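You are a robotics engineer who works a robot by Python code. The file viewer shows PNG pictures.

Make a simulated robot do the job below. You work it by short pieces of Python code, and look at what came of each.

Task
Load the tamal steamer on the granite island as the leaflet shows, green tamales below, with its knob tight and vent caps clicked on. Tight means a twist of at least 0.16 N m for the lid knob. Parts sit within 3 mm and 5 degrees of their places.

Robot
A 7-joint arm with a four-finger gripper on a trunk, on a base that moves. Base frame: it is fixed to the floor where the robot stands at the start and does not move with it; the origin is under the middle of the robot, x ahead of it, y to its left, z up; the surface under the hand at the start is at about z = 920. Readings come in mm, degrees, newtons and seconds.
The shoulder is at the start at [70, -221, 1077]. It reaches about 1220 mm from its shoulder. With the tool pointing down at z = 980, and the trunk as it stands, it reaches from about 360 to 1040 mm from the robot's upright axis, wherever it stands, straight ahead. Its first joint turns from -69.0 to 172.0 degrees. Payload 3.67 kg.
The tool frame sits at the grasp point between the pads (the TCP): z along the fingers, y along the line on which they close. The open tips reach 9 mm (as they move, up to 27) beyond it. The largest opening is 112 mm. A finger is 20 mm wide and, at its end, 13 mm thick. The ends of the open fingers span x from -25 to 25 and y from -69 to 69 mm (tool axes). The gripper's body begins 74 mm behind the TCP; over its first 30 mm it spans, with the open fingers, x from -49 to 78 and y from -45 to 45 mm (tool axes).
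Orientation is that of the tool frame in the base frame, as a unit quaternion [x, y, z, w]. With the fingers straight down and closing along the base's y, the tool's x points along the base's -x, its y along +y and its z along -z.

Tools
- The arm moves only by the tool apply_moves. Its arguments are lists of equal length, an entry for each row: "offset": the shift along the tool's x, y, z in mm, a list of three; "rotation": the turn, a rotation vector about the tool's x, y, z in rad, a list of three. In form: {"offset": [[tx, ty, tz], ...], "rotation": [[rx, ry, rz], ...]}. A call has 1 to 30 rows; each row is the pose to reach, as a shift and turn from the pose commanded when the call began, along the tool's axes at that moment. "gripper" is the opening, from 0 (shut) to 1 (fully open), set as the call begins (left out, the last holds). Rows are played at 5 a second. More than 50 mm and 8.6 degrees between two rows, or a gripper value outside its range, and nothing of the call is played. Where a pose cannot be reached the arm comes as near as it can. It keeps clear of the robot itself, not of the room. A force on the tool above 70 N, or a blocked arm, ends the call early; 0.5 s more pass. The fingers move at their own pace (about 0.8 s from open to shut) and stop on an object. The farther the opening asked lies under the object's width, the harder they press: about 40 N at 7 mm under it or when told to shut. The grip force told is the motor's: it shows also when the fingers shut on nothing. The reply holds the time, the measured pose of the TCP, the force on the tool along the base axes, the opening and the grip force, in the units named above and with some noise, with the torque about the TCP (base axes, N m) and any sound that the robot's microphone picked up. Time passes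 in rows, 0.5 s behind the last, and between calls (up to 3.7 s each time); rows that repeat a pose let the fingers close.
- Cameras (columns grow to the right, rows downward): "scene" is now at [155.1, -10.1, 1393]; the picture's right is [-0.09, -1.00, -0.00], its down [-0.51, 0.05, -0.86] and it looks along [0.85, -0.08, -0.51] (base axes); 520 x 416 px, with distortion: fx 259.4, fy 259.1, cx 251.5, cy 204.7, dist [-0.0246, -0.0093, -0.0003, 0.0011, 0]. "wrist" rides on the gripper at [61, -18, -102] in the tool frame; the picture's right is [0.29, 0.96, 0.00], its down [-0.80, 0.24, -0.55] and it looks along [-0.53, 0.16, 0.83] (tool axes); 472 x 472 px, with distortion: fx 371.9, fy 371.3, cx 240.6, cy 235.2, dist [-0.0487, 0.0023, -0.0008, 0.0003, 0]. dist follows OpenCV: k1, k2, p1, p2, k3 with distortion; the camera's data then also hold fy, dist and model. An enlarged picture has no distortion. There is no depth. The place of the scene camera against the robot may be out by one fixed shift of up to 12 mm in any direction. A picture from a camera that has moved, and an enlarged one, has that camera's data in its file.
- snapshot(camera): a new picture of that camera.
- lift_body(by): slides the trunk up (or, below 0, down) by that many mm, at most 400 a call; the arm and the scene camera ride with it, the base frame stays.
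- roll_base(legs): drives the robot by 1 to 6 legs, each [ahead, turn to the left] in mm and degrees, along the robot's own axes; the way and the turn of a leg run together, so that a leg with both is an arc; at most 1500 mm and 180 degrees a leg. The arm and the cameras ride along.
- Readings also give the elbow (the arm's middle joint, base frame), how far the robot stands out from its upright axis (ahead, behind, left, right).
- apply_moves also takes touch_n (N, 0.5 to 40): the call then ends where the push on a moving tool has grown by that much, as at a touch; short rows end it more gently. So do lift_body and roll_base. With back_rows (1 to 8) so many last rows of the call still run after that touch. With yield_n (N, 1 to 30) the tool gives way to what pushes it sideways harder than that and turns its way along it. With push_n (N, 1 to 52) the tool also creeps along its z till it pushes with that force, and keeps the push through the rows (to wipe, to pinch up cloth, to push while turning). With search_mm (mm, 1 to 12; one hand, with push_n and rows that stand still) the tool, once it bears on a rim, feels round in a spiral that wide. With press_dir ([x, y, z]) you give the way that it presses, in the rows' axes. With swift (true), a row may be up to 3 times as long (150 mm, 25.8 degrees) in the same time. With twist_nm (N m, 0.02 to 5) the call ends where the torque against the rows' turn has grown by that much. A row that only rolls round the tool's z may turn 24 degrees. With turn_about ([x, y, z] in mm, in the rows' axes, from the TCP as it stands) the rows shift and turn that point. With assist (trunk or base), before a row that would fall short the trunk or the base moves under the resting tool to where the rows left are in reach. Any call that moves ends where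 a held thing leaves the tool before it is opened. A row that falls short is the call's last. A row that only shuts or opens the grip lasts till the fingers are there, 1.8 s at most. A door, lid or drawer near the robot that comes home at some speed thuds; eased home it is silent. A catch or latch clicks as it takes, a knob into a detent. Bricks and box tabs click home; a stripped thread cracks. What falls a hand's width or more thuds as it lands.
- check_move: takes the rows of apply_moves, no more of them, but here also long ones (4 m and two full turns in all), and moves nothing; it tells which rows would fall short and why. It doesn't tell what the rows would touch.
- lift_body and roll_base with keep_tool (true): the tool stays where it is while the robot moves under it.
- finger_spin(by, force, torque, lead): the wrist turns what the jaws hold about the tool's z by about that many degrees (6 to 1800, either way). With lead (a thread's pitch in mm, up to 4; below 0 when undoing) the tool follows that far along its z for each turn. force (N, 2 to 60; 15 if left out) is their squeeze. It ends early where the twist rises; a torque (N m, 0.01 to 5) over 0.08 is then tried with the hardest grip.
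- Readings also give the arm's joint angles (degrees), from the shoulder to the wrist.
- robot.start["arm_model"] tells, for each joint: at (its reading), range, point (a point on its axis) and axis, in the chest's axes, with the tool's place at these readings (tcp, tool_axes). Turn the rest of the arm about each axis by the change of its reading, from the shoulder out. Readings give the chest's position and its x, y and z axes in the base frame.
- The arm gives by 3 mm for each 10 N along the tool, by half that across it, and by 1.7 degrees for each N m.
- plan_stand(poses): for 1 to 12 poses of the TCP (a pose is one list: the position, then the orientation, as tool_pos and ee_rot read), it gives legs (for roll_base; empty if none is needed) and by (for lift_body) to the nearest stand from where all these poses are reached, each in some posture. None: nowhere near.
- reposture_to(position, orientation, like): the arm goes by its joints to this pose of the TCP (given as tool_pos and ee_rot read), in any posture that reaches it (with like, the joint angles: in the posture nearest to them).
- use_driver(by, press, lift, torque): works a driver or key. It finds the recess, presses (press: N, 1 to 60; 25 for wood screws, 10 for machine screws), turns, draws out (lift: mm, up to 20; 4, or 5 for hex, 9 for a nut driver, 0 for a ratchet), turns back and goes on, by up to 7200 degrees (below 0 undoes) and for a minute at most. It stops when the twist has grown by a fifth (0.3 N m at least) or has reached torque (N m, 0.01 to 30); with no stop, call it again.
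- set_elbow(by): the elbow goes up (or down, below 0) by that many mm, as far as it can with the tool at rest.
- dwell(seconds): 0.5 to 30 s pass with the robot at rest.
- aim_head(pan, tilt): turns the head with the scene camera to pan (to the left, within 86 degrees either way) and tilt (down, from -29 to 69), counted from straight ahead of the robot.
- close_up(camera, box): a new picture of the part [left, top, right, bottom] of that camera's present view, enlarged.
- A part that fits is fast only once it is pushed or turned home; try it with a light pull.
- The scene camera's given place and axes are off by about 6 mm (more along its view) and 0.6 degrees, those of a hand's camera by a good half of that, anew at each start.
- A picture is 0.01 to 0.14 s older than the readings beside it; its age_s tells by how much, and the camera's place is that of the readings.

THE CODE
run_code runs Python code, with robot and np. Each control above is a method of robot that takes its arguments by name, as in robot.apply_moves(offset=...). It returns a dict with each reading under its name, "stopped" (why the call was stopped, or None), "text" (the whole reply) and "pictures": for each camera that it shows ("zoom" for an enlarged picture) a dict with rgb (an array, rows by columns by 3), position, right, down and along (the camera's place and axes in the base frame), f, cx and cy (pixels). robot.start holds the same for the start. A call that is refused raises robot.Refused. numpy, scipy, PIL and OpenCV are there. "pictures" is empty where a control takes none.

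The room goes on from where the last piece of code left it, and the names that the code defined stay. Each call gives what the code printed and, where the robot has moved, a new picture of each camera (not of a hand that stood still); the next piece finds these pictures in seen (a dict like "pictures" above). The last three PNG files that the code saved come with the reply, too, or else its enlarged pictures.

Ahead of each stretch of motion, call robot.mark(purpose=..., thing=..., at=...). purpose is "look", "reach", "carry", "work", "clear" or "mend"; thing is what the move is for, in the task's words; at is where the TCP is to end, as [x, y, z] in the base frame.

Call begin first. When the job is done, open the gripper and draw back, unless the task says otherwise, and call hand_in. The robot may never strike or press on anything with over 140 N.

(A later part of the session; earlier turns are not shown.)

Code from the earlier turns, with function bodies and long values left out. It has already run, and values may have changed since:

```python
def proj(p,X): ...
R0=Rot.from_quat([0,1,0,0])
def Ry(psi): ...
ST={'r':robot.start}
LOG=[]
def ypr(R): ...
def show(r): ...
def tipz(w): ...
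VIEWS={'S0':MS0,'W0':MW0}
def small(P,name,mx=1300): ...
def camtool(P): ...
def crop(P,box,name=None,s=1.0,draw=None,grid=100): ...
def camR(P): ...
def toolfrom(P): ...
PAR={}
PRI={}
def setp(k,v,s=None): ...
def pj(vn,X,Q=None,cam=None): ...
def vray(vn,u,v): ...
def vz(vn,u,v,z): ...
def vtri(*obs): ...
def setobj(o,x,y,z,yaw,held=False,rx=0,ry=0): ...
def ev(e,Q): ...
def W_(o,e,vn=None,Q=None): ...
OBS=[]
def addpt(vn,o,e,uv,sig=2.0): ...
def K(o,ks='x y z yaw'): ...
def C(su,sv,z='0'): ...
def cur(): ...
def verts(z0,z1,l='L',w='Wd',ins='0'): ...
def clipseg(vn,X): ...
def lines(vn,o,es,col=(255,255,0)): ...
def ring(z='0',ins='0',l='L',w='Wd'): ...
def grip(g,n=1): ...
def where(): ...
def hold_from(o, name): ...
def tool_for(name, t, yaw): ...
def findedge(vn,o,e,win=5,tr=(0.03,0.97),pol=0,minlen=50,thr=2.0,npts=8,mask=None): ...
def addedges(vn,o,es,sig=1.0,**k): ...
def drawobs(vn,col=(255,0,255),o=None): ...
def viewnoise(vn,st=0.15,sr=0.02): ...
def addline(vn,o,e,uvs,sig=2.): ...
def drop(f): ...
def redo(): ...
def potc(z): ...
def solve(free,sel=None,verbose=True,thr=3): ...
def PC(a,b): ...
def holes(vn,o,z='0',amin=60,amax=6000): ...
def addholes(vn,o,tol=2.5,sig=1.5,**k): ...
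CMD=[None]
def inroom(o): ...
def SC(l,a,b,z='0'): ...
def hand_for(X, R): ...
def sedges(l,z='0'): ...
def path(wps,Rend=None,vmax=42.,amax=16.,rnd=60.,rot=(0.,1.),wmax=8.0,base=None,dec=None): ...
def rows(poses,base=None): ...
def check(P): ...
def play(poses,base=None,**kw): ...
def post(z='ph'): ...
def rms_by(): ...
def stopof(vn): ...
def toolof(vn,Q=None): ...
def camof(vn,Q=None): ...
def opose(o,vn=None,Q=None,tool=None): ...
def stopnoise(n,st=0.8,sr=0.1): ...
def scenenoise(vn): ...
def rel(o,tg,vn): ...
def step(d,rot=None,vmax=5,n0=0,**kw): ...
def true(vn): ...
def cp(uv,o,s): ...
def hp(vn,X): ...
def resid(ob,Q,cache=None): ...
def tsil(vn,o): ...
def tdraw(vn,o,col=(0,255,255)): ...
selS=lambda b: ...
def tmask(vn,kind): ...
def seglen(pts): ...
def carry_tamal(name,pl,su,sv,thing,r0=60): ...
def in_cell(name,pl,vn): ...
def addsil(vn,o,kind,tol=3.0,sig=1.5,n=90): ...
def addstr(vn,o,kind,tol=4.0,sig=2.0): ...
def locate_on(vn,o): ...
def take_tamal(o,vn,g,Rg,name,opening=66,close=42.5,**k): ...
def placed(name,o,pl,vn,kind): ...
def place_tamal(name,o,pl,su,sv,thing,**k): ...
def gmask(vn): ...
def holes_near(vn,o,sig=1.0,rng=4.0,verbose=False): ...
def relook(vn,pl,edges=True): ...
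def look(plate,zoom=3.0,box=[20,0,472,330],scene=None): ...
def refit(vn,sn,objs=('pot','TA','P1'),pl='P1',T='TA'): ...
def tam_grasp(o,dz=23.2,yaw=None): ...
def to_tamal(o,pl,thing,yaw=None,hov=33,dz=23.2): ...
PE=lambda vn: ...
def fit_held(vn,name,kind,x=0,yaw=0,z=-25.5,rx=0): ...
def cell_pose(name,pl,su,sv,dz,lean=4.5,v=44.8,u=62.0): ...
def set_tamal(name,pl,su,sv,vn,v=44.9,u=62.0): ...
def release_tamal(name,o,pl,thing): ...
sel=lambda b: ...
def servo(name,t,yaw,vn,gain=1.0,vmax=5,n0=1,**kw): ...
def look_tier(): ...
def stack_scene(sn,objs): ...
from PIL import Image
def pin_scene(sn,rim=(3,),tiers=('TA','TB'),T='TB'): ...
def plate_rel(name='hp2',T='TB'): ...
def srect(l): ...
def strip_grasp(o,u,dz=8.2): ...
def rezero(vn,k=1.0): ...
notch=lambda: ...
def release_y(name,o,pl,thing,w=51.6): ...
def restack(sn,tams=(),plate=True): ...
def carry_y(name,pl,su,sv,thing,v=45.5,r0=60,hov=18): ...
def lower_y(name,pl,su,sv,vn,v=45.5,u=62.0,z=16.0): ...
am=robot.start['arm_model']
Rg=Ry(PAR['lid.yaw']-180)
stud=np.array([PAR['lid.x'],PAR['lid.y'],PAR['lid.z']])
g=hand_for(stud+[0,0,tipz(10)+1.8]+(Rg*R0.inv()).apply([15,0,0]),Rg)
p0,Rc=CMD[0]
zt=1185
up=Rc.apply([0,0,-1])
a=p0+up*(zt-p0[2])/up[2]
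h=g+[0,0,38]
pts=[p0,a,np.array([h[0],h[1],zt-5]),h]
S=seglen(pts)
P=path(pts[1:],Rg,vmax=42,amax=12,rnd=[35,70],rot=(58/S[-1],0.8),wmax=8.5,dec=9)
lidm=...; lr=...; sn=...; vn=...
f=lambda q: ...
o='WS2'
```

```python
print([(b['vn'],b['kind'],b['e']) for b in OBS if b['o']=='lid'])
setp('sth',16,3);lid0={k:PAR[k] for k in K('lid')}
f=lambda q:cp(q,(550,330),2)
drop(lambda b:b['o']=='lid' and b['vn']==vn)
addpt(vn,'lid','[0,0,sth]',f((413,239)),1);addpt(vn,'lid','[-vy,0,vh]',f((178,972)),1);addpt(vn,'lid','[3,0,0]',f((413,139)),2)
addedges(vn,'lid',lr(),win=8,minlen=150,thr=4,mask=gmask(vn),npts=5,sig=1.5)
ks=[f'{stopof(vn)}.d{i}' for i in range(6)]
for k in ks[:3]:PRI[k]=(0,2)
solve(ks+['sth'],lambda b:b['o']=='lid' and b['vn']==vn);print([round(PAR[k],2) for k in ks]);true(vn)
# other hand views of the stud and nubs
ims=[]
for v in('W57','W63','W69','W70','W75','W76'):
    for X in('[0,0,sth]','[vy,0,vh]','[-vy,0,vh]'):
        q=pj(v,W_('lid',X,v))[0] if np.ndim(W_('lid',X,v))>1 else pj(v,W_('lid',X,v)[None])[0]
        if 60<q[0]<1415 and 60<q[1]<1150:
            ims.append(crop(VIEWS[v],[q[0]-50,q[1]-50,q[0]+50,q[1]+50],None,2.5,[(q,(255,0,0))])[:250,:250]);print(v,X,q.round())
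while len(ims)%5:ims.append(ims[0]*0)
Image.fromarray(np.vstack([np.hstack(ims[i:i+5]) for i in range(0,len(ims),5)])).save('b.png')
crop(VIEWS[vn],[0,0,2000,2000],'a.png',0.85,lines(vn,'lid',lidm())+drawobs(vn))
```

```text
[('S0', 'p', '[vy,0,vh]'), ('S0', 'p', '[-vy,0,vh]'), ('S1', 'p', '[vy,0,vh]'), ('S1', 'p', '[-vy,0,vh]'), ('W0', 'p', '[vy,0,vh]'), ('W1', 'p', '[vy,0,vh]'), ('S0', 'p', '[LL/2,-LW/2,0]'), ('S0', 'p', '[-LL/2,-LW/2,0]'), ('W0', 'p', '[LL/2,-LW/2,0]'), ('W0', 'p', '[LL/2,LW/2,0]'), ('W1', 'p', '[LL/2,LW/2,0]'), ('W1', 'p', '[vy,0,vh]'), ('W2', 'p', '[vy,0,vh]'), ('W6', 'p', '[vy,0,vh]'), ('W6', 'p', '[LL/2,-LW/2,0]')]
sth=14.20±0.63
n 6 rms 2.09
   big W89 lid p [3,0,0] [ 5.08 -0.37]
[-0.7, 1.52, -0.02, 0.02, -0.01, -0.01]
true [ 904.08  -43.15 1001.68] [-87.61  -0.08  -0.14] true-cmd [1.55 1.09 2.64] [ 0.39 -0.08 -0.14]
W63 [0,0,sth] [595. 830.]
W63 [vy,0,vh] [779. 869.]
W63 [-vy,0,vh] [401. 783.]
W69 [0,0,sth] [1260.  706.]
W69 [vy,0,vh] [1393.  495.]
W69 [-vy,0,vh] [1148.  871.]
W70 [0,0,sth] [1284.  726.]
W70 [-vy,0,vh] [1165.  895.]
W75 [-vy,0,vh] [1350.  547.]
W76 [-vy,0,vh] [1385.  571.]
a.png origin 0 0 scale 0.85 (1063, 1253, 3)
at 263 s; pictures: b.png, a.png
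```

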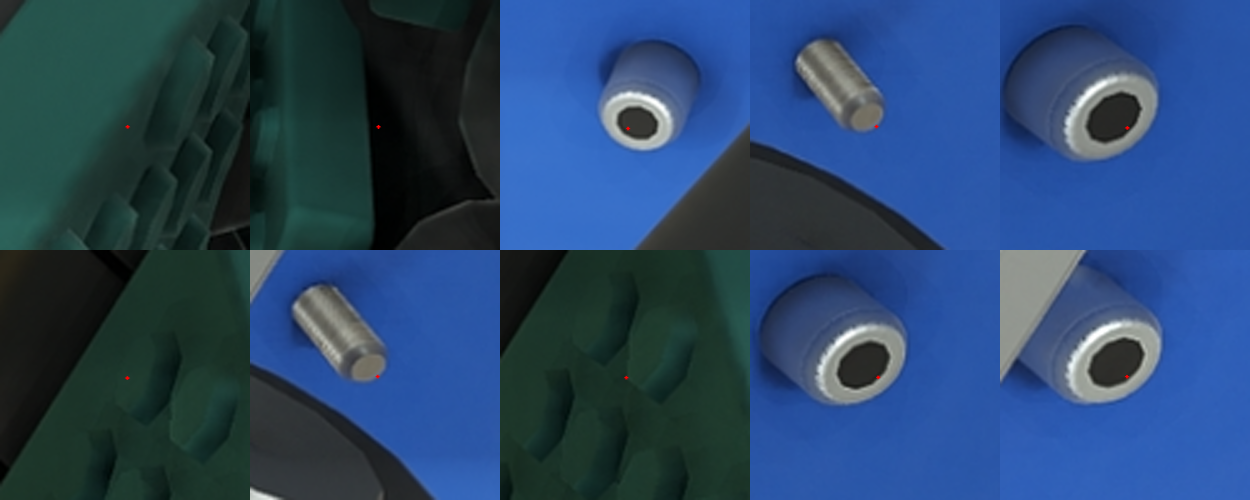

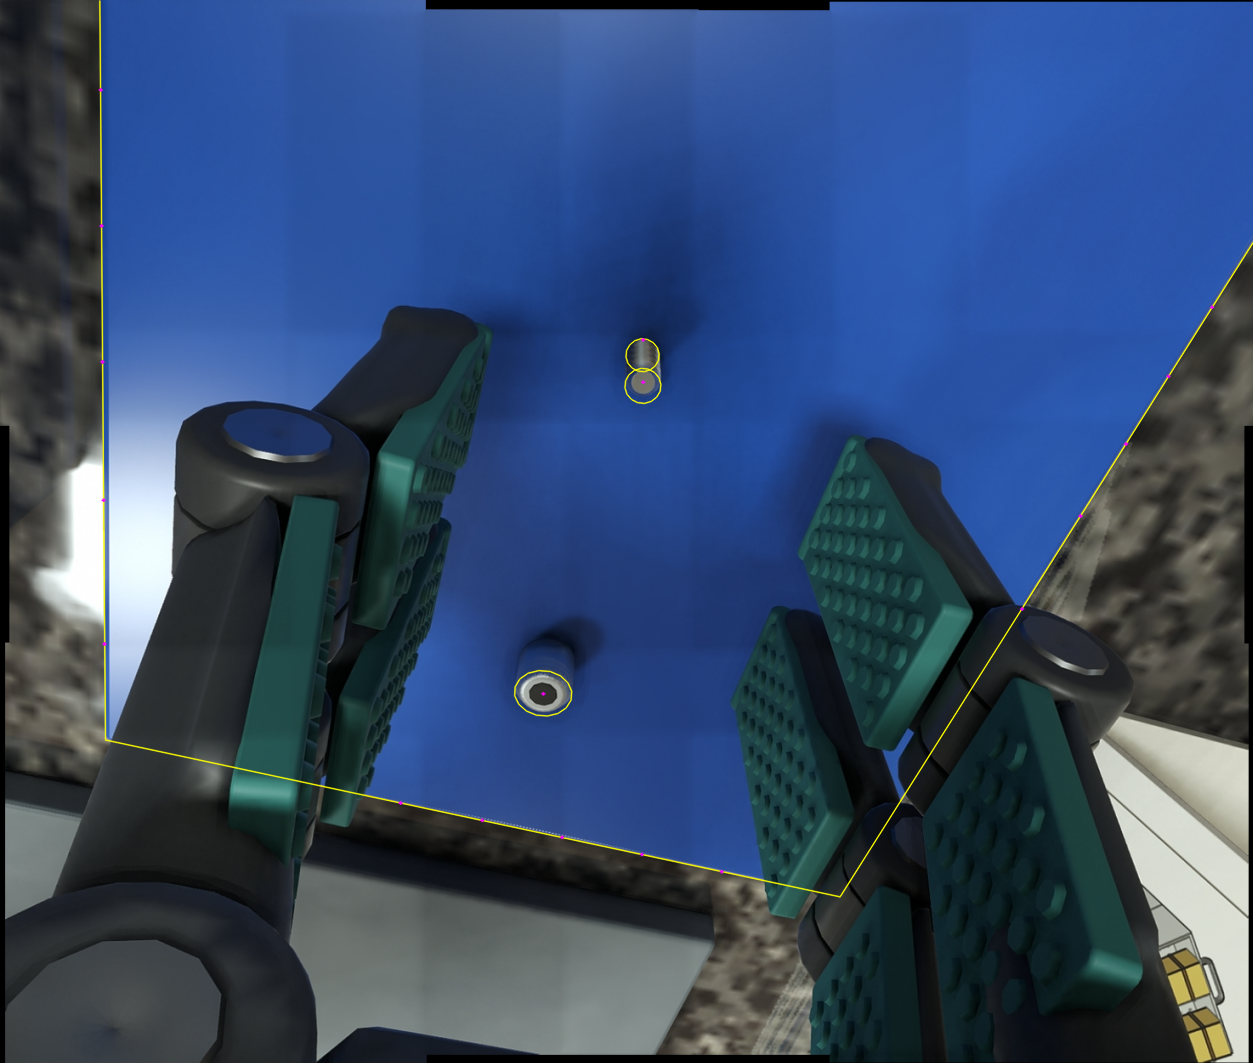

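```python
pt,Rt=true(vn);g[2]=PAR['lid.z']+tipz(18)+0.4
d=g-pt;print(d)
step(d*[0.9,0.9,1],rot=[-0.3,0,0.1],n0=2,vmax=6,touch_n=2.5,gripper=18/112)
vn=look(None,zoom=3,box=[0,0,472,400])
crop(VIEWS[vn],[0,0,2000,2000],'a.png',0.85,lines(vn,'lid',lidm()))
```

```text
true [ 904.08  -43.15 1001.68] [-87.61  -0.08  -0.14] true-cmd [1.55 1.09 2.64] [ 0.39 -0.08 -0.14]
[ -1.55  -1.09 -41.51]
t 265.5 pos [902.7 -44.7 962.4] yaw/ty/tx [-88.22  -0.08  -0.08] F [0.3, 0.4, 1.4] T [0.02, 0.01, -0.02] w 17.6 gf 0.1 stopped stopped in row 7: the force on the tool changed by as much as was asked; the commanded pose now lies on the row's line, as far along as the tool got
    joint angles: [118.7, 14.6, 50.1, 70.9, -51.7, -73.0, 128.5] | joints allow a turn about the tool's z of: [80.0, -310.0] | chest position: [0.3, 0.1, 1078.3] | stopped in row 7: the force on the tool changed by as much as was asked; the commanded pose now lies on the row's line, as far along as the tool got
    at [904.31 -43.48 962.25] [-88.12  -0.12  -0.01]  off aim [3.18 1.74 4.72]  meas-cmd [3.18 1.74 0.  ] [ 0.17 -0.12 -0.11]
a.png origin 0 0 scale 0.85 (1063, 1253, 3)
at 266 s; pictures: scene, wrist, a.png
```

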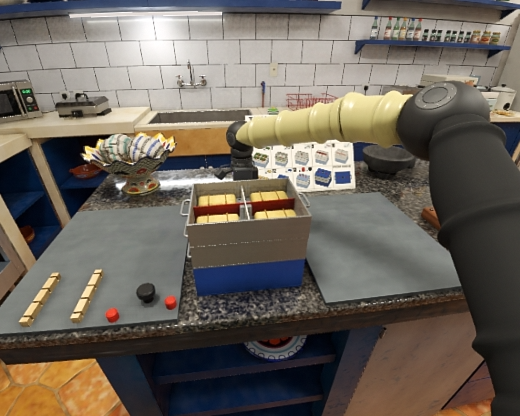

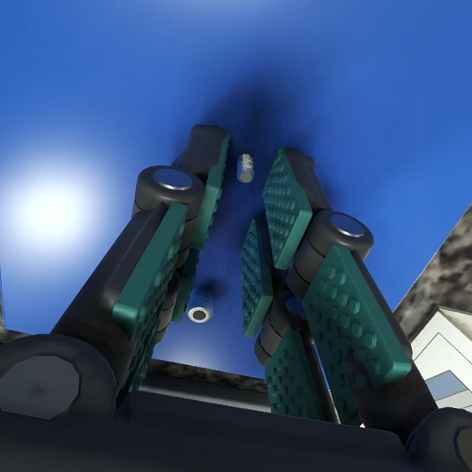

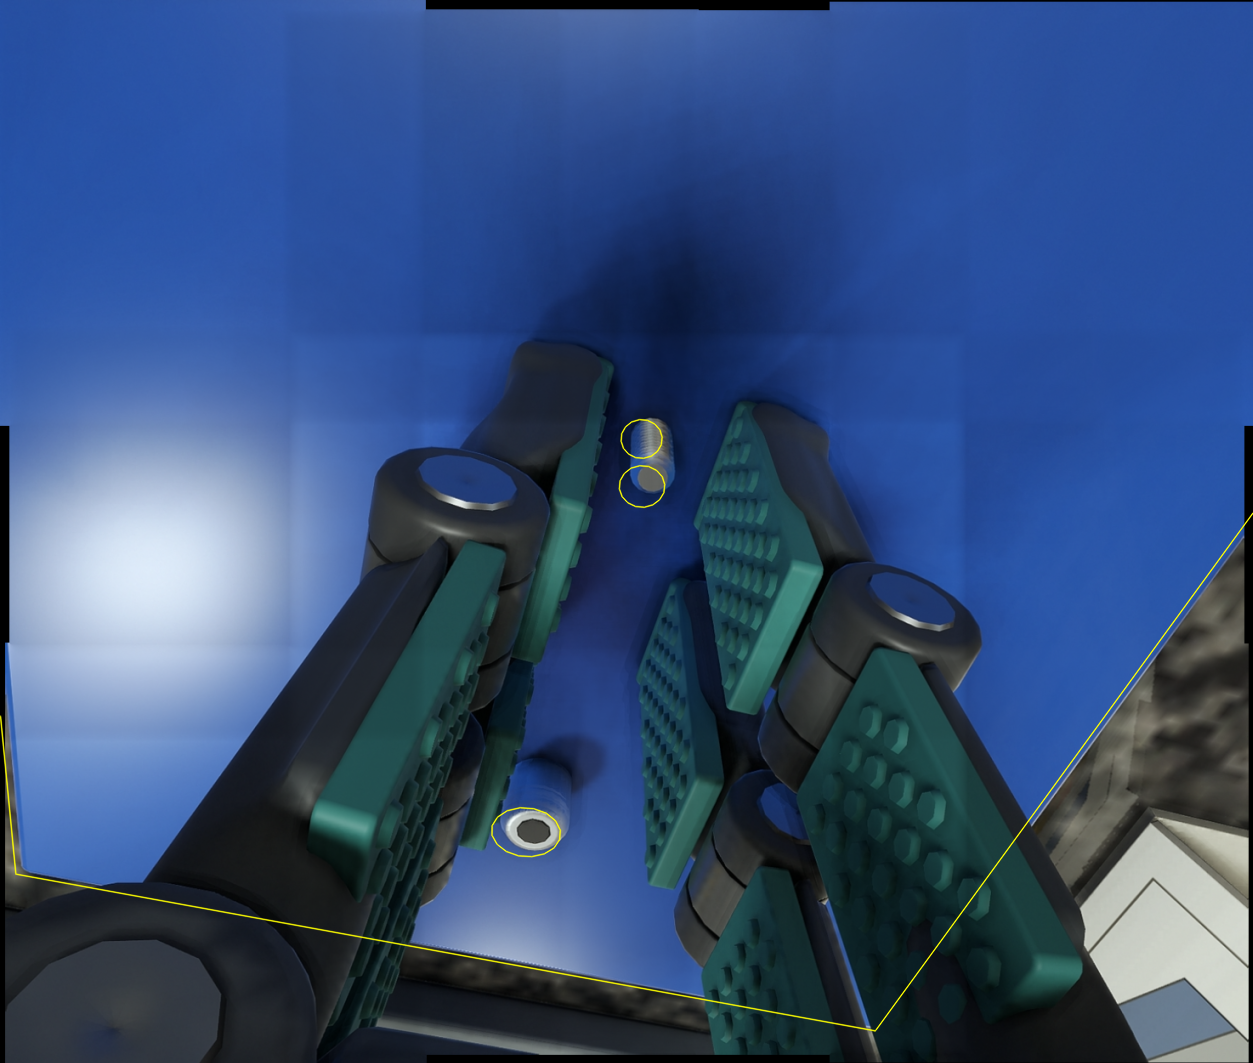

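```python
r=grip(0.0)
vn=look(None,zoom=3,box=[0,0,472,400])
setobj('hl',-14.0,0.9,-28,PAR['lid.yaw']-ypr(cur()[1])[0],True)
crop(VIEWS[vn],[0,0,2000,2000],'a.png',0.85,lines(vn,'hl',lidm()))
crop(VIEWS[vn],[500,400,900,1100],'b.png',1.8)
```

```text
t 266.1 pos [902.5 -45.6 961.8] yaw/ty/tx [-88.22  -0.08  -0.08] F [0.2, 0.8, -1.1] T [0.01, -0.05, 0.02] w 5.6 gf 38.4 stopped None
    mean force: [-0.02, 0.43, 0.88] | joint angles: [118.8, 14.6, 50.0, 71.1, -51.7, -72.9, 128.6] | joints allow a turn about the tool's z of: [80.0, -310.0] | chest position: [0.4, 0.1, 1078.3]
a.png origin 0 0 scale 0.85 (1063, 1253, 3)
b.png origin 500 400 scale 1.8 (1260, 720, 3)
at 266 s; pictures: scene, wrist, a.png, b.png
```

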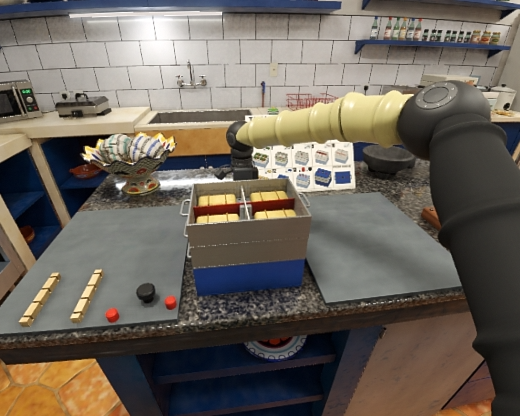

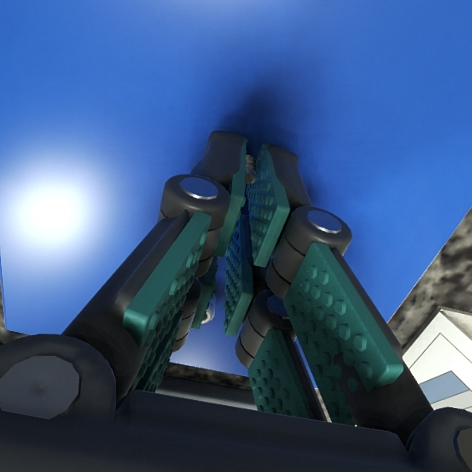

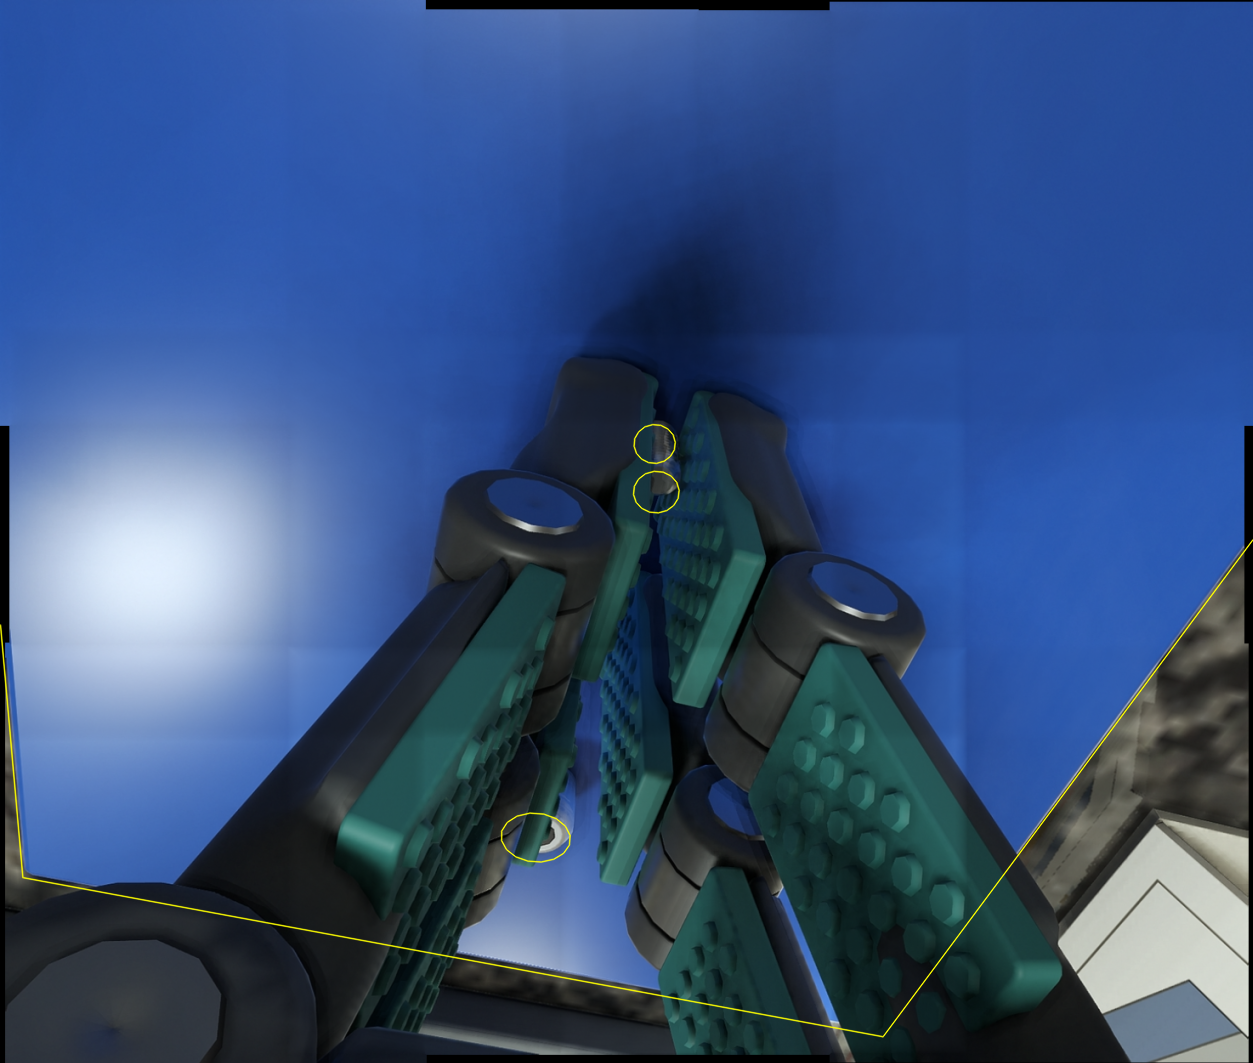

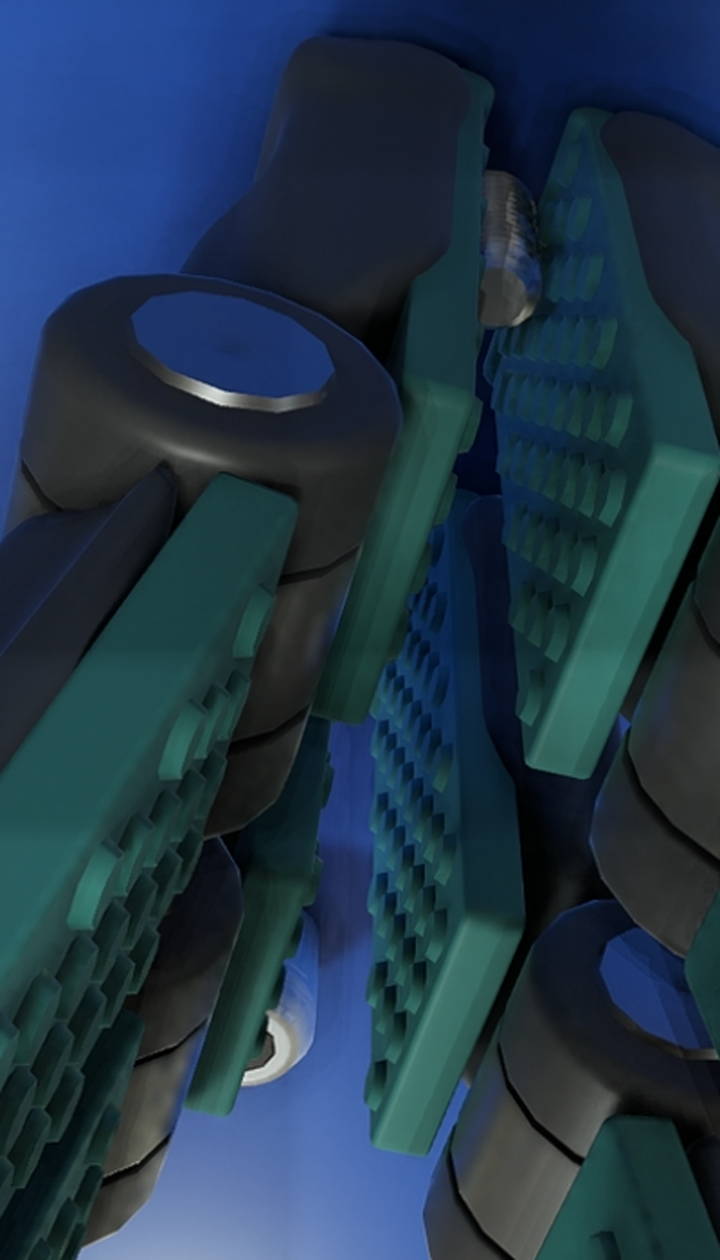

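```python
def fit_lid(vn,name='hl',wins=(10,4)):
    drop(lambda b:b['o']==name)
    for k,s in dict(x=1,y=0.3,z=0.7,yaw=2,rx=1,ry=2).items():PRI[f'{name}.{k}']=(PAR[f'{name}.{k}'],s)
    for win in wins:
        addedges(vn,name,lr(),win=win,minlen=100,thr=4,mask=gmask(vn),npts=5,sig=1.5)
        solve(K(name,'x y z yaw rx ry'),lambda b:b['o']==name,verbose=win==wins[-1])
fit_lid(vn)
pT,RT=tool_for('hl',[PAR['TB.x']+0.3,PAR['TB.y']+0.5,PAR['TB.z']+3],92.03);print(pT,ypr(RT))
robot.mark(purpose='carry',thing='lid',at=pT.tolist())
p0,Rc=CMD[0];play([(p0+[0,0,z],Rc) for z in(2,6,12,19,26,30)])
vn=look(None,zoom=3,box=[0,0,472,400]);fit_lid(vn)
crop(VIEWS[vn],[0,0,2000,2000],'a.png',0.85,lines(vn,'hl',lidm())+drawobs(vn))
```

```text
hl.x=-14.25±0.95  hl.y=0.84±0.29  hl.z=-28.45±0.44  hl.yaw=180.31±0.29  hl.rx=0.04±0.22  hl.ry=0.28±0.33
n 2 rms 0.45
[ 661.27  -52.64 1145.82] [-88.28   0.03  -0.28]
t 267.8 pos [902.8 -45.3 991.8] yaw/ty/tx [-88.22  -0.08  -0.08] F [-0.6, 1.1, -3.5] T [-0.03, 0.0, 0.01] w 5.6 gf 39.0 stopped None
    joint angles: [120.6, 14.2, 50.0, 70.1, -50.2, -74.7, 127.8] | joints allow a turn about the tool's z of: [80.0, -300.0] | chest position: [0.6, -0.0, 1078.3]
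    at [901.41 -44.77 990.32] [-88.12  -0.01  -0.11]  off aim [ 0.28  0.45 -1.93]  meas-cmd [ 0.28  0.45 -1.93] [ 0.17 -0.01 -0.21]
hl.x=-14.42±0.95  hl.y=0.79±0.29  hl.z=-28.80±0.50  hl.yaw=180.34±0.33  hl.rx=0.05±0.29  hl.ry=0.20±0.35
n 2 rms 0.39
a.png origin 0 0 scale 0.85 (1063, 1253, 3)
at 268 s; pictures: scene, wrist, a.png
```

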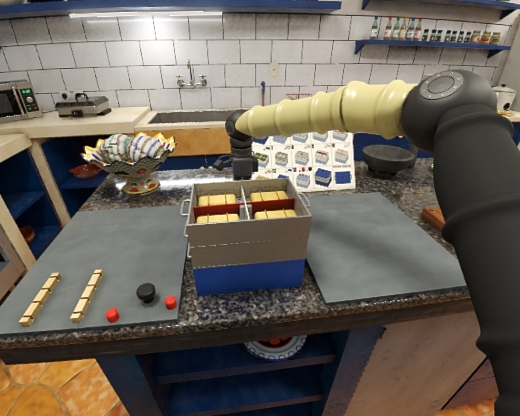

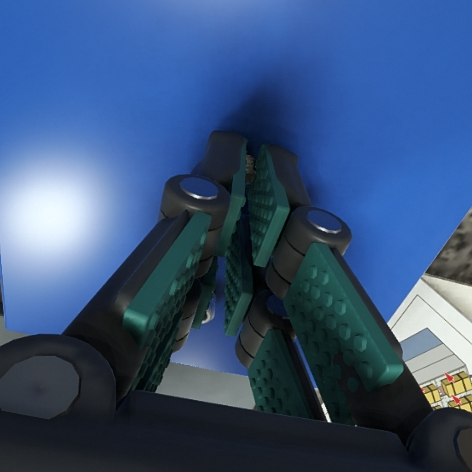

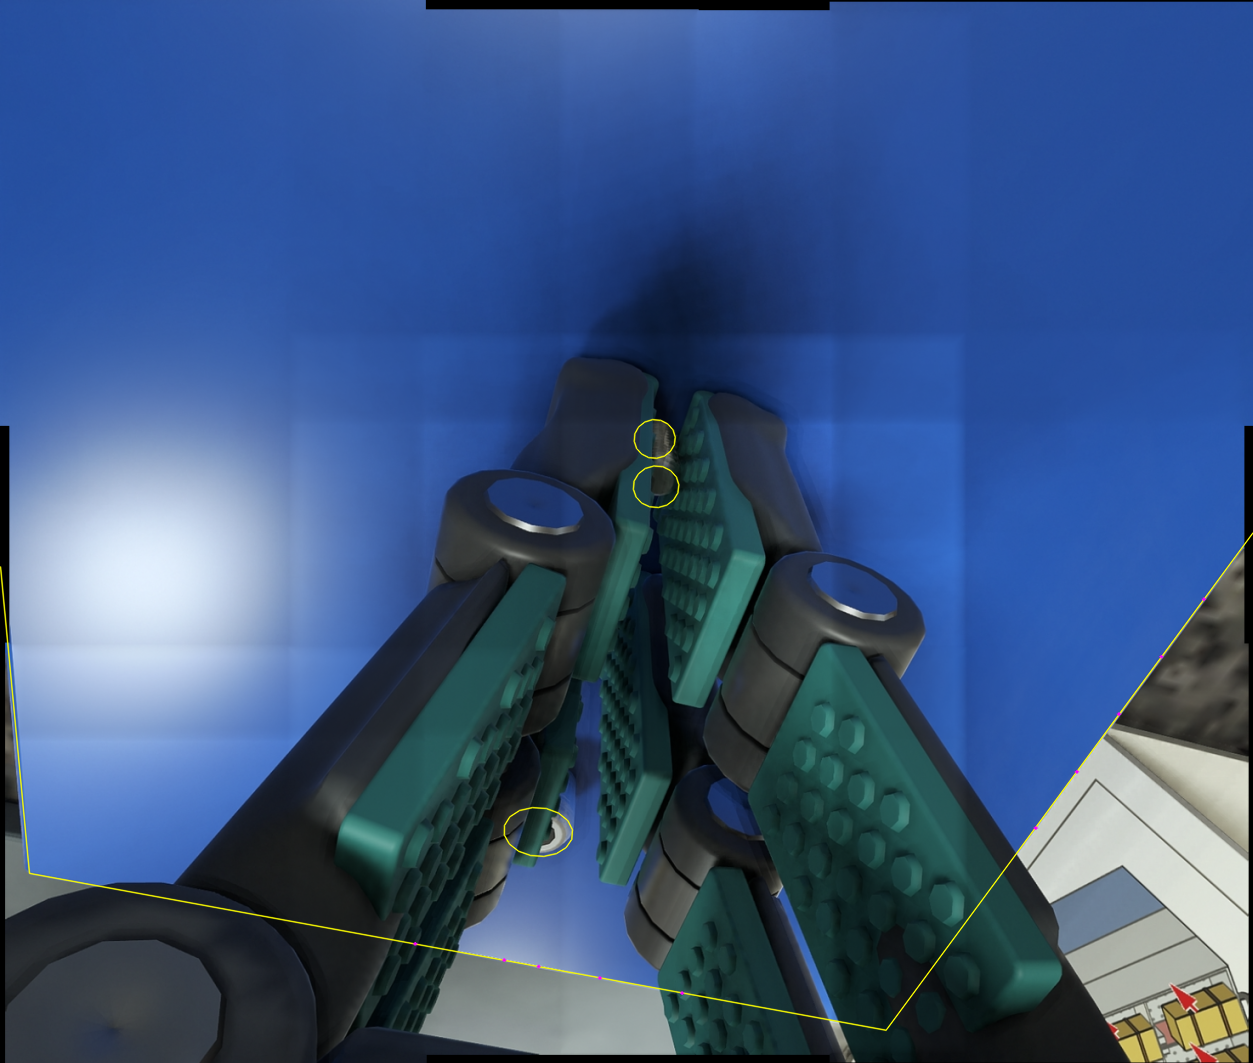

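```python
pT,RT=tool_for('hl',[PAR['TB.x']+0.3,PAR['TB.y']+0.5,PAR['TB.z']+15+9],92.03);print(pT,ypr(RT))
p0=CMD[0][0]
pts=[p0,np.array([p0[0],p0[1],1186.]),np.array([pT[0],pT[1],1181.]),pT];S=seglen(pts)
P=path(pts[1:],RT,vmax=28,amax=6,rnd=[62,12],wmax=5,dec=5)
for p,R in P:print(p)
if check(P):
    play(P)
    vn=look(None,zoom=3,box=[0,0,472,400],scene=[165,150,335,300]);sn='S'+vn[1:];fit_lid(vn)
    crop(VIEWS[vn],[0,0,2000,2000],'a.png',0.7,lines(vn,'hl',lidm())+drawobs(vn))
    crop(VIEWS[sn],[60,0,960,700],'b.png',1.5)
```

```text
[ 661.33  -52.85 1167.16] [-88.31   0.05  -0.2 ]
[901.13 -45.22 995.08]
[ 901.13  -45.22 1003.57]
[ 901.13  -45.22 1017.71]
[ 901.13  -45.22 1037.52]
[ 901.13  -45.22 1062.98]
[ 901.13  -45.22 1089.39]
[ 901.13  -45.22 1115.79]
[ 899.56  -45.27 1142.1 ]
[ 889.22  -45.6  1166.11]
[ 867.8   -46.28 1180.89]
[ 841.81  -47.11 1184.69]
[ 815.42  -47.95 1184.21]
[ 789.03  -48.79 1183.66]
[ 762.65  -49.62 1183.11]
[ 736.26  -50.46 1182.56]
[ 710.35  -51.29 1182.02]
[ 689.14  -51.96 1181.58]
[ 672.65  -52.49 1181.22]
[ 662.48  -52.81 1176.4 ]
[ 661.33  -52.85 1169.51]
[ 661.33  -52.85 1167.16]
21 rows: every row is in reach
t 272.5 pos [ 663.1  -55.3 1167. ] yaw/ty/tx [-88.22  -0.08  -0.08] F [-0.2, 0.4, -2.9] T [-0.03, 0.04, 0.0] w 5.6 gf 38.8 stopped None
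    joint angles: [144.2, 26.7, 54.5, 101.7, -44.6, -79.1, 143.1] | joints allow a turn about the tool's z of: [80.0, -330.0] | chest position: [0.6, -0.1, 1078.5]
    at [ 663.14  -53.89 1165.52] [-88.18  -0.12  -0.17]  off aim [ 1.81 -1.05 -1.64]  meas-cmd [ 1.81 -1.05 -1.64] [ 0.13 -0.16  0.04]
hl.x=-14.39±0.95  hl.y=0.81±0.29  hl.z=-28.67±0.44  hl.yaw=180.36±0.30  hl.rx=0.23±0.23  hl.ry=0.14±0.33
n 2 rms 0.12
a.png origin 0 0 scale 0.7 (876, 1032, 3)
b.png origin 60 0 scale 1.5 (1050, 1350, 3)
at 272 s; pictures: scene, wrist, a.png, b.png
```

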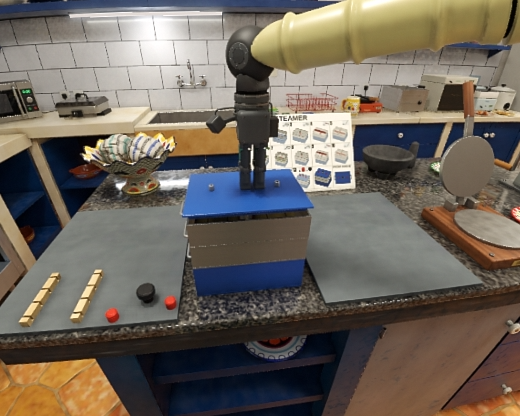

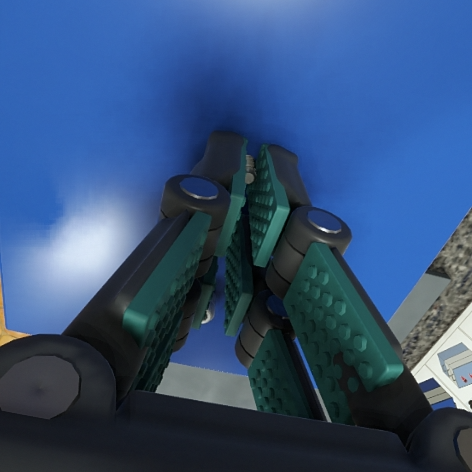

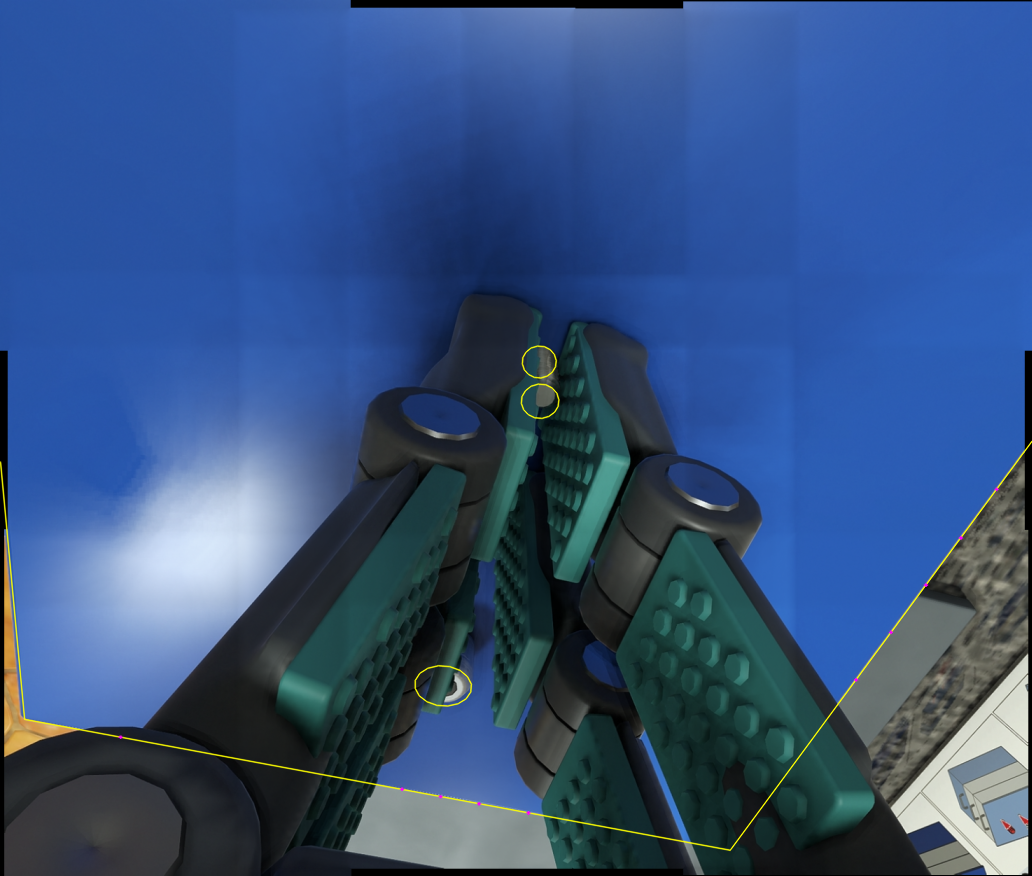

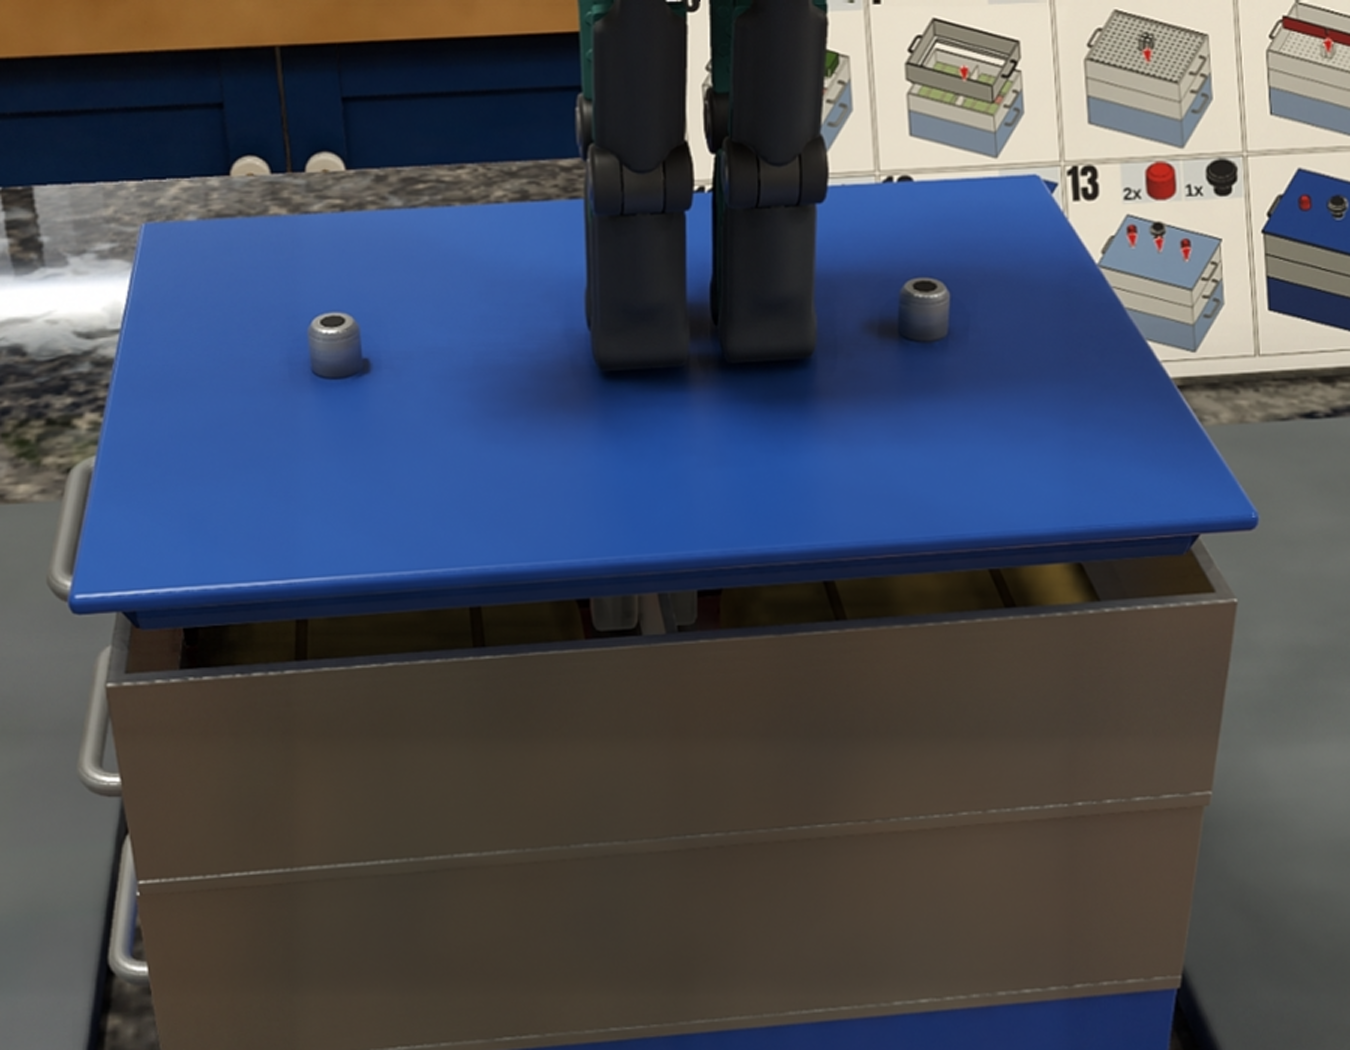

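```python
def pin2(sn):
    kss=[f'{sn}.d{i}' for i in range(6)];drop(lambda b:b['vn']==sn)
    for k,v in zip(kss,[-0.2,0.5,-0.8,-0.03,-0.01,0.01]):setp(k,v,0.8 if k[-1] in'012' else 0.02)
    for win in(6,3):
        addedges(sn,'pot',[ring('-Hp')[3],ring()[3]]+verts('0','-Hp')[::3],win=win,minlen=80,tr=(0.1,0.97))
        solve(kss,lambda b:b['vn']==sn and b['o']=='pot',verbose=win<4)
    print('scene',[round(PAR[k],2) for k in kss])
pin2(sn)
for o in('TA','TB'):
    for k in K(o):PRI[k]=(PAR[k] if k[-1]!='z' else {'TA':1058.45,'TB':1114.03}[o],dict(x=1,y=1,z=0.1,w=0.4)[k[-1]])
    addedges(sn,o,verts('0','-Ht')[::3],win=4,minlen=60,tr=(0.15,0.85))
    if o=='TB':addedges(sn,o,[ring()[3]],win=3,minlen=100,tr=(0.1,0.9))
    solve(K(o),lambda b:b['vn']==sn and b['o']==o);rel(o,'pot',sn)
t,R=opose('hl',vn);setobj('LD',*t,np.degrees(np.arctan2(R[1,0],R[0,0])))
for k,s in dict(x=1.5,y=2,z=1.2,yaw=0.5,rx=0.4,ry=0.4).items():PRI['LD.'+k]=(PAR['LD.'+k],s)
f=lambda q:cp(q,(60,0),1.5);drop(lambda b:b['o']=='LD')
addpt(sn,'LD','[vy,0,vh]',f((334,321)),1);addpt(sn,'LD','[-vy,0,vh]',f((925,286)),1)
solve(K('LD'),lambda b:b['o']=='LD')
le=lambda:[ring('-0.6','0.2','LL','LW')[i] for i in(0,1,2)]+[ring('-2.7','0.3','LL','LW')[3]]
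print(le())
for win in(5,3):
    addedges(sn,'LD',le(),win=win,minlen=100,tr=(0.05,0.95));solve(K('LD','x y z yaw rx ry'),lambda b:b['o']=='LD')
rel('LD','TB',sn);rel('LD','pot',sn)
crop(VIEWS[sn],[60,80,960,750],'b.png',1.5,drawobs(sn)+lines(sn,'LD',le()))
```

```text
n 4 rms 0.8
scene [-0.25, -0.03, -1.58, -0.03, -0.01, 0.01]
TA.x=661.54±0.56  TA.y=-38.13±0.39  TA.z=1058.45±0.10  TA.yaw=91.92±0.36
n 2 rms 0.5
TA minus pot [-0.72 -0.42 55.48] [-0.06  0.   -0.  ]
TB.x=662.48±0.23  TB.y=-39.33±0.25  TB.z=1114.12±0.10  TB.yaw=91.92±0.19
n 3 rms 1.68
TB minus pot [  0.22  -1.62 111.15] [-0.05  0.   -0.  ]
LD.x=663.47±1.06  LD.y=-38.08±0.26  LD.z=1137.18±0.55  LD.yaw=92.13±0.34
n 2 rms 0.25
['[[1*(LL/2-(0.2)),1*(LW/2-(0.2)),-0.6],[1*(LL/2-(0.2)),-1*(LW/2-(0.2)),-0.6]]', '[[1*(LL/2-(0.2)),-1*(LW/2-(0.2)),-0.6],[-1*(LL/2-(0.2)),-1*(LW/2-(0.2)),-0.6]]', '[[-1*(LL/2-(0.2)),-1*(LW/2-(0.2)),-0.6],[-1*(LL/2-(0.2)),1*(LW/2-(0.2)),-0.6]]', '[[-1*(LL/2-(0.3)),1*(LW/2-(0.3)),-2.7],[1*(LL/2-(0.3)),1*(LW/2-(0.3)),-2.7]]']
LD.x=663.91±0.42  LD.y=-37.62±0.12  LD.z=1137.81±0.21  LD.yaw=91.91±0.12  LD.rx=-0.05±0.10  LD.ry=0.14±0.07
n 6 rms 1.28
LD.x=663.91±0.42  LD.y=-37.62±0.12  LD.z=1137.81±0.21  LD.yaw=91.90±0.12  LD.rx=-0.06±0.10  LD.ry=0.13±0.07
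n 6 rms 1.28
LD minus TB [ 1.43  1.71 23.7 ] [-0.01  0.13 -0.06]
LD minus pot [  1.65   0.09 134.84] [-0.07  0.13 -0.06]
b.png origin 60 80 scale 1.5 (1005, 1350, 3)
at 272 s; pictures: b.png
```

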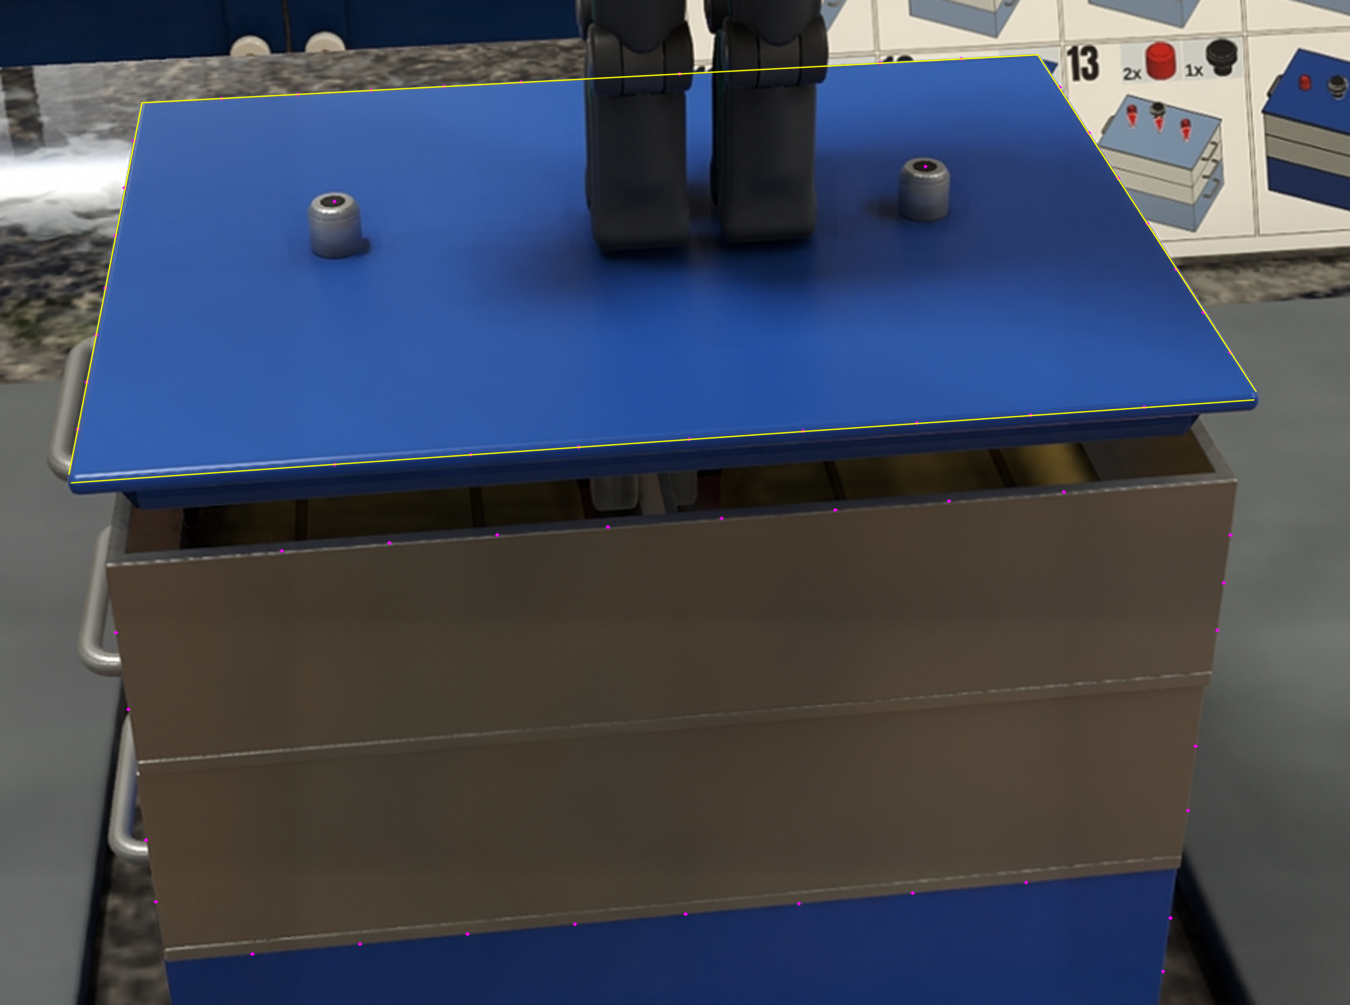

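```python
drop(lambda b:b['vn']==sn and b['o']=='TB' and b['e']==ring()[3])
PAR['TB.x']=661.4;PRI['TB.x']=(661.4,1);PRI['TB.y']=(-39.0,0.5);PRI['TB.yaw']=(92.09,0.3)
addedges(sn,'TB',[ring('0','tw')[3]],win=2.5,minlen=100,tr=(0.1,0.9));solve(K('TB'),lambda b:b['vn']==sn and b['o']=='TB');rel('TB','pot',sn)
setp('lt',5,1.5)
le=lambda:[ring('-0.6','0.2','LL','LW')[i] for i in(0,1,2)]+[ring('-lt+0.3','0.3','LL','LW')[3]]
drop(lambda b:b['o']=='LD' and b['kind']=='e')
for win in(3,2.5):
    addedges(sn,'LD',le(),win=win,minlen=100,tr=(0.05,0.95));solve(K('LD','x y z yaw rx ry')+['lt'],lambda b:b['o']=='LD')
for b in OBS:
    if b['o']=='LD':print(b['e'],resid(b,PAR))
rel('LD','TB',sn);rel('LD','pot',sn)
sk=lambda z,i:ring(z,i,'L','Wd')
a=crop(VIEWS[sn],[90,350,230,480],None,5,lines(sn,'LD',le()+sk('-8','4.8')[3:]+sk('-15','6.8')[3:])+lines(sn,'TB',ring()+ring('0','tw'),(0,255,255)))
b=crop(VIEWS[sn],[780,300,920,430],None,5,lines(sn,'LD',le()+sk('-8','4.8')[3:]+sk('-15','6.8')[3:])+lines(sn,'TB',ring()+ring('0','tw'),(0,255,255)))
Image.fromarray(np.hstack([a,b])).save('b.png')
```

```text
TB.x=662.18±0.23  TB.y=-39.19±0.22  TB.z=1114.11±0.10  TB.yaw=91.98±0.17
n 3 rms 1.35
TB minus pot [ -0.08  -1.48 111.14] [ 0.01  0.   -0.  ]
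LD.x=662.44±0.59  LD.y=-37.66±0.12  LD.z=1137.89±0.21  LD.yaw=91.93±0.12  LD.rx=-0.03±0.10  LD.ry=-0.21±0.13  lt=4.54±0.45
n 6 rms 0.6
LD.x=662.44±0.59  LD.y=-37.67±0.12  LD.z=1137.89±0.21  LD.yaw=91.94±0.12  LD.rx=-0.03±0.10  LD.ry=-0.21±0.13  lt=4.53±0.45
n 6 rms 0.59
[vy,0,vh] [-1.19 -0.53]
[-vy,0,vh] [-0.57 -0.24]
[[1*(LL/2-(0.2)),1*(LW/2-(0.2)),-0.6],[1*(LL/2-(0.2)),-1*(LW/2-(0.2)),-0.6]] [-0.44 -0.45 -0.08 -0.17 -0.18 -0.17 -0.01]
[[1*(LL/2-(0.2)),-1*(LW/2-(0.2)),-0.6],[-1*(LL/2-(0.2)),-1*(LW/2-(0.2)),-0.6]] [ 0.04  0.05 -0.   -0.22 -0.09 -0.07 -0.21 -0.12]
[[-1*(LL/2-(0.2)),-1*(LW/2-(0.2)),-0.6],[-1*(LL/2-(0.2)),1*(LW/2-(0.2)),-0.6]] [-0.03  0.02  0.03 -0.15  0.17  0.28 -0.27]
[[-1*(LL/2-(0.3)),1*(LW/2-(0.3)),-lt+0.3],[1*(LL/2-(0.3)),1*(LW/2-(0.3)),-lt+0.3]] [ 0.21  0.07  0.04  0.03 -0.12  0.06 -0.09 -0.11]
LD minus TB [ 0.26  1.52 23.78] [-0.05 -0.21 -0.03]
LD minus pot [  0.18   0.04 134.92] [-0.04 -0.21 -0.03]
at 272 s; pictures: b.png
```

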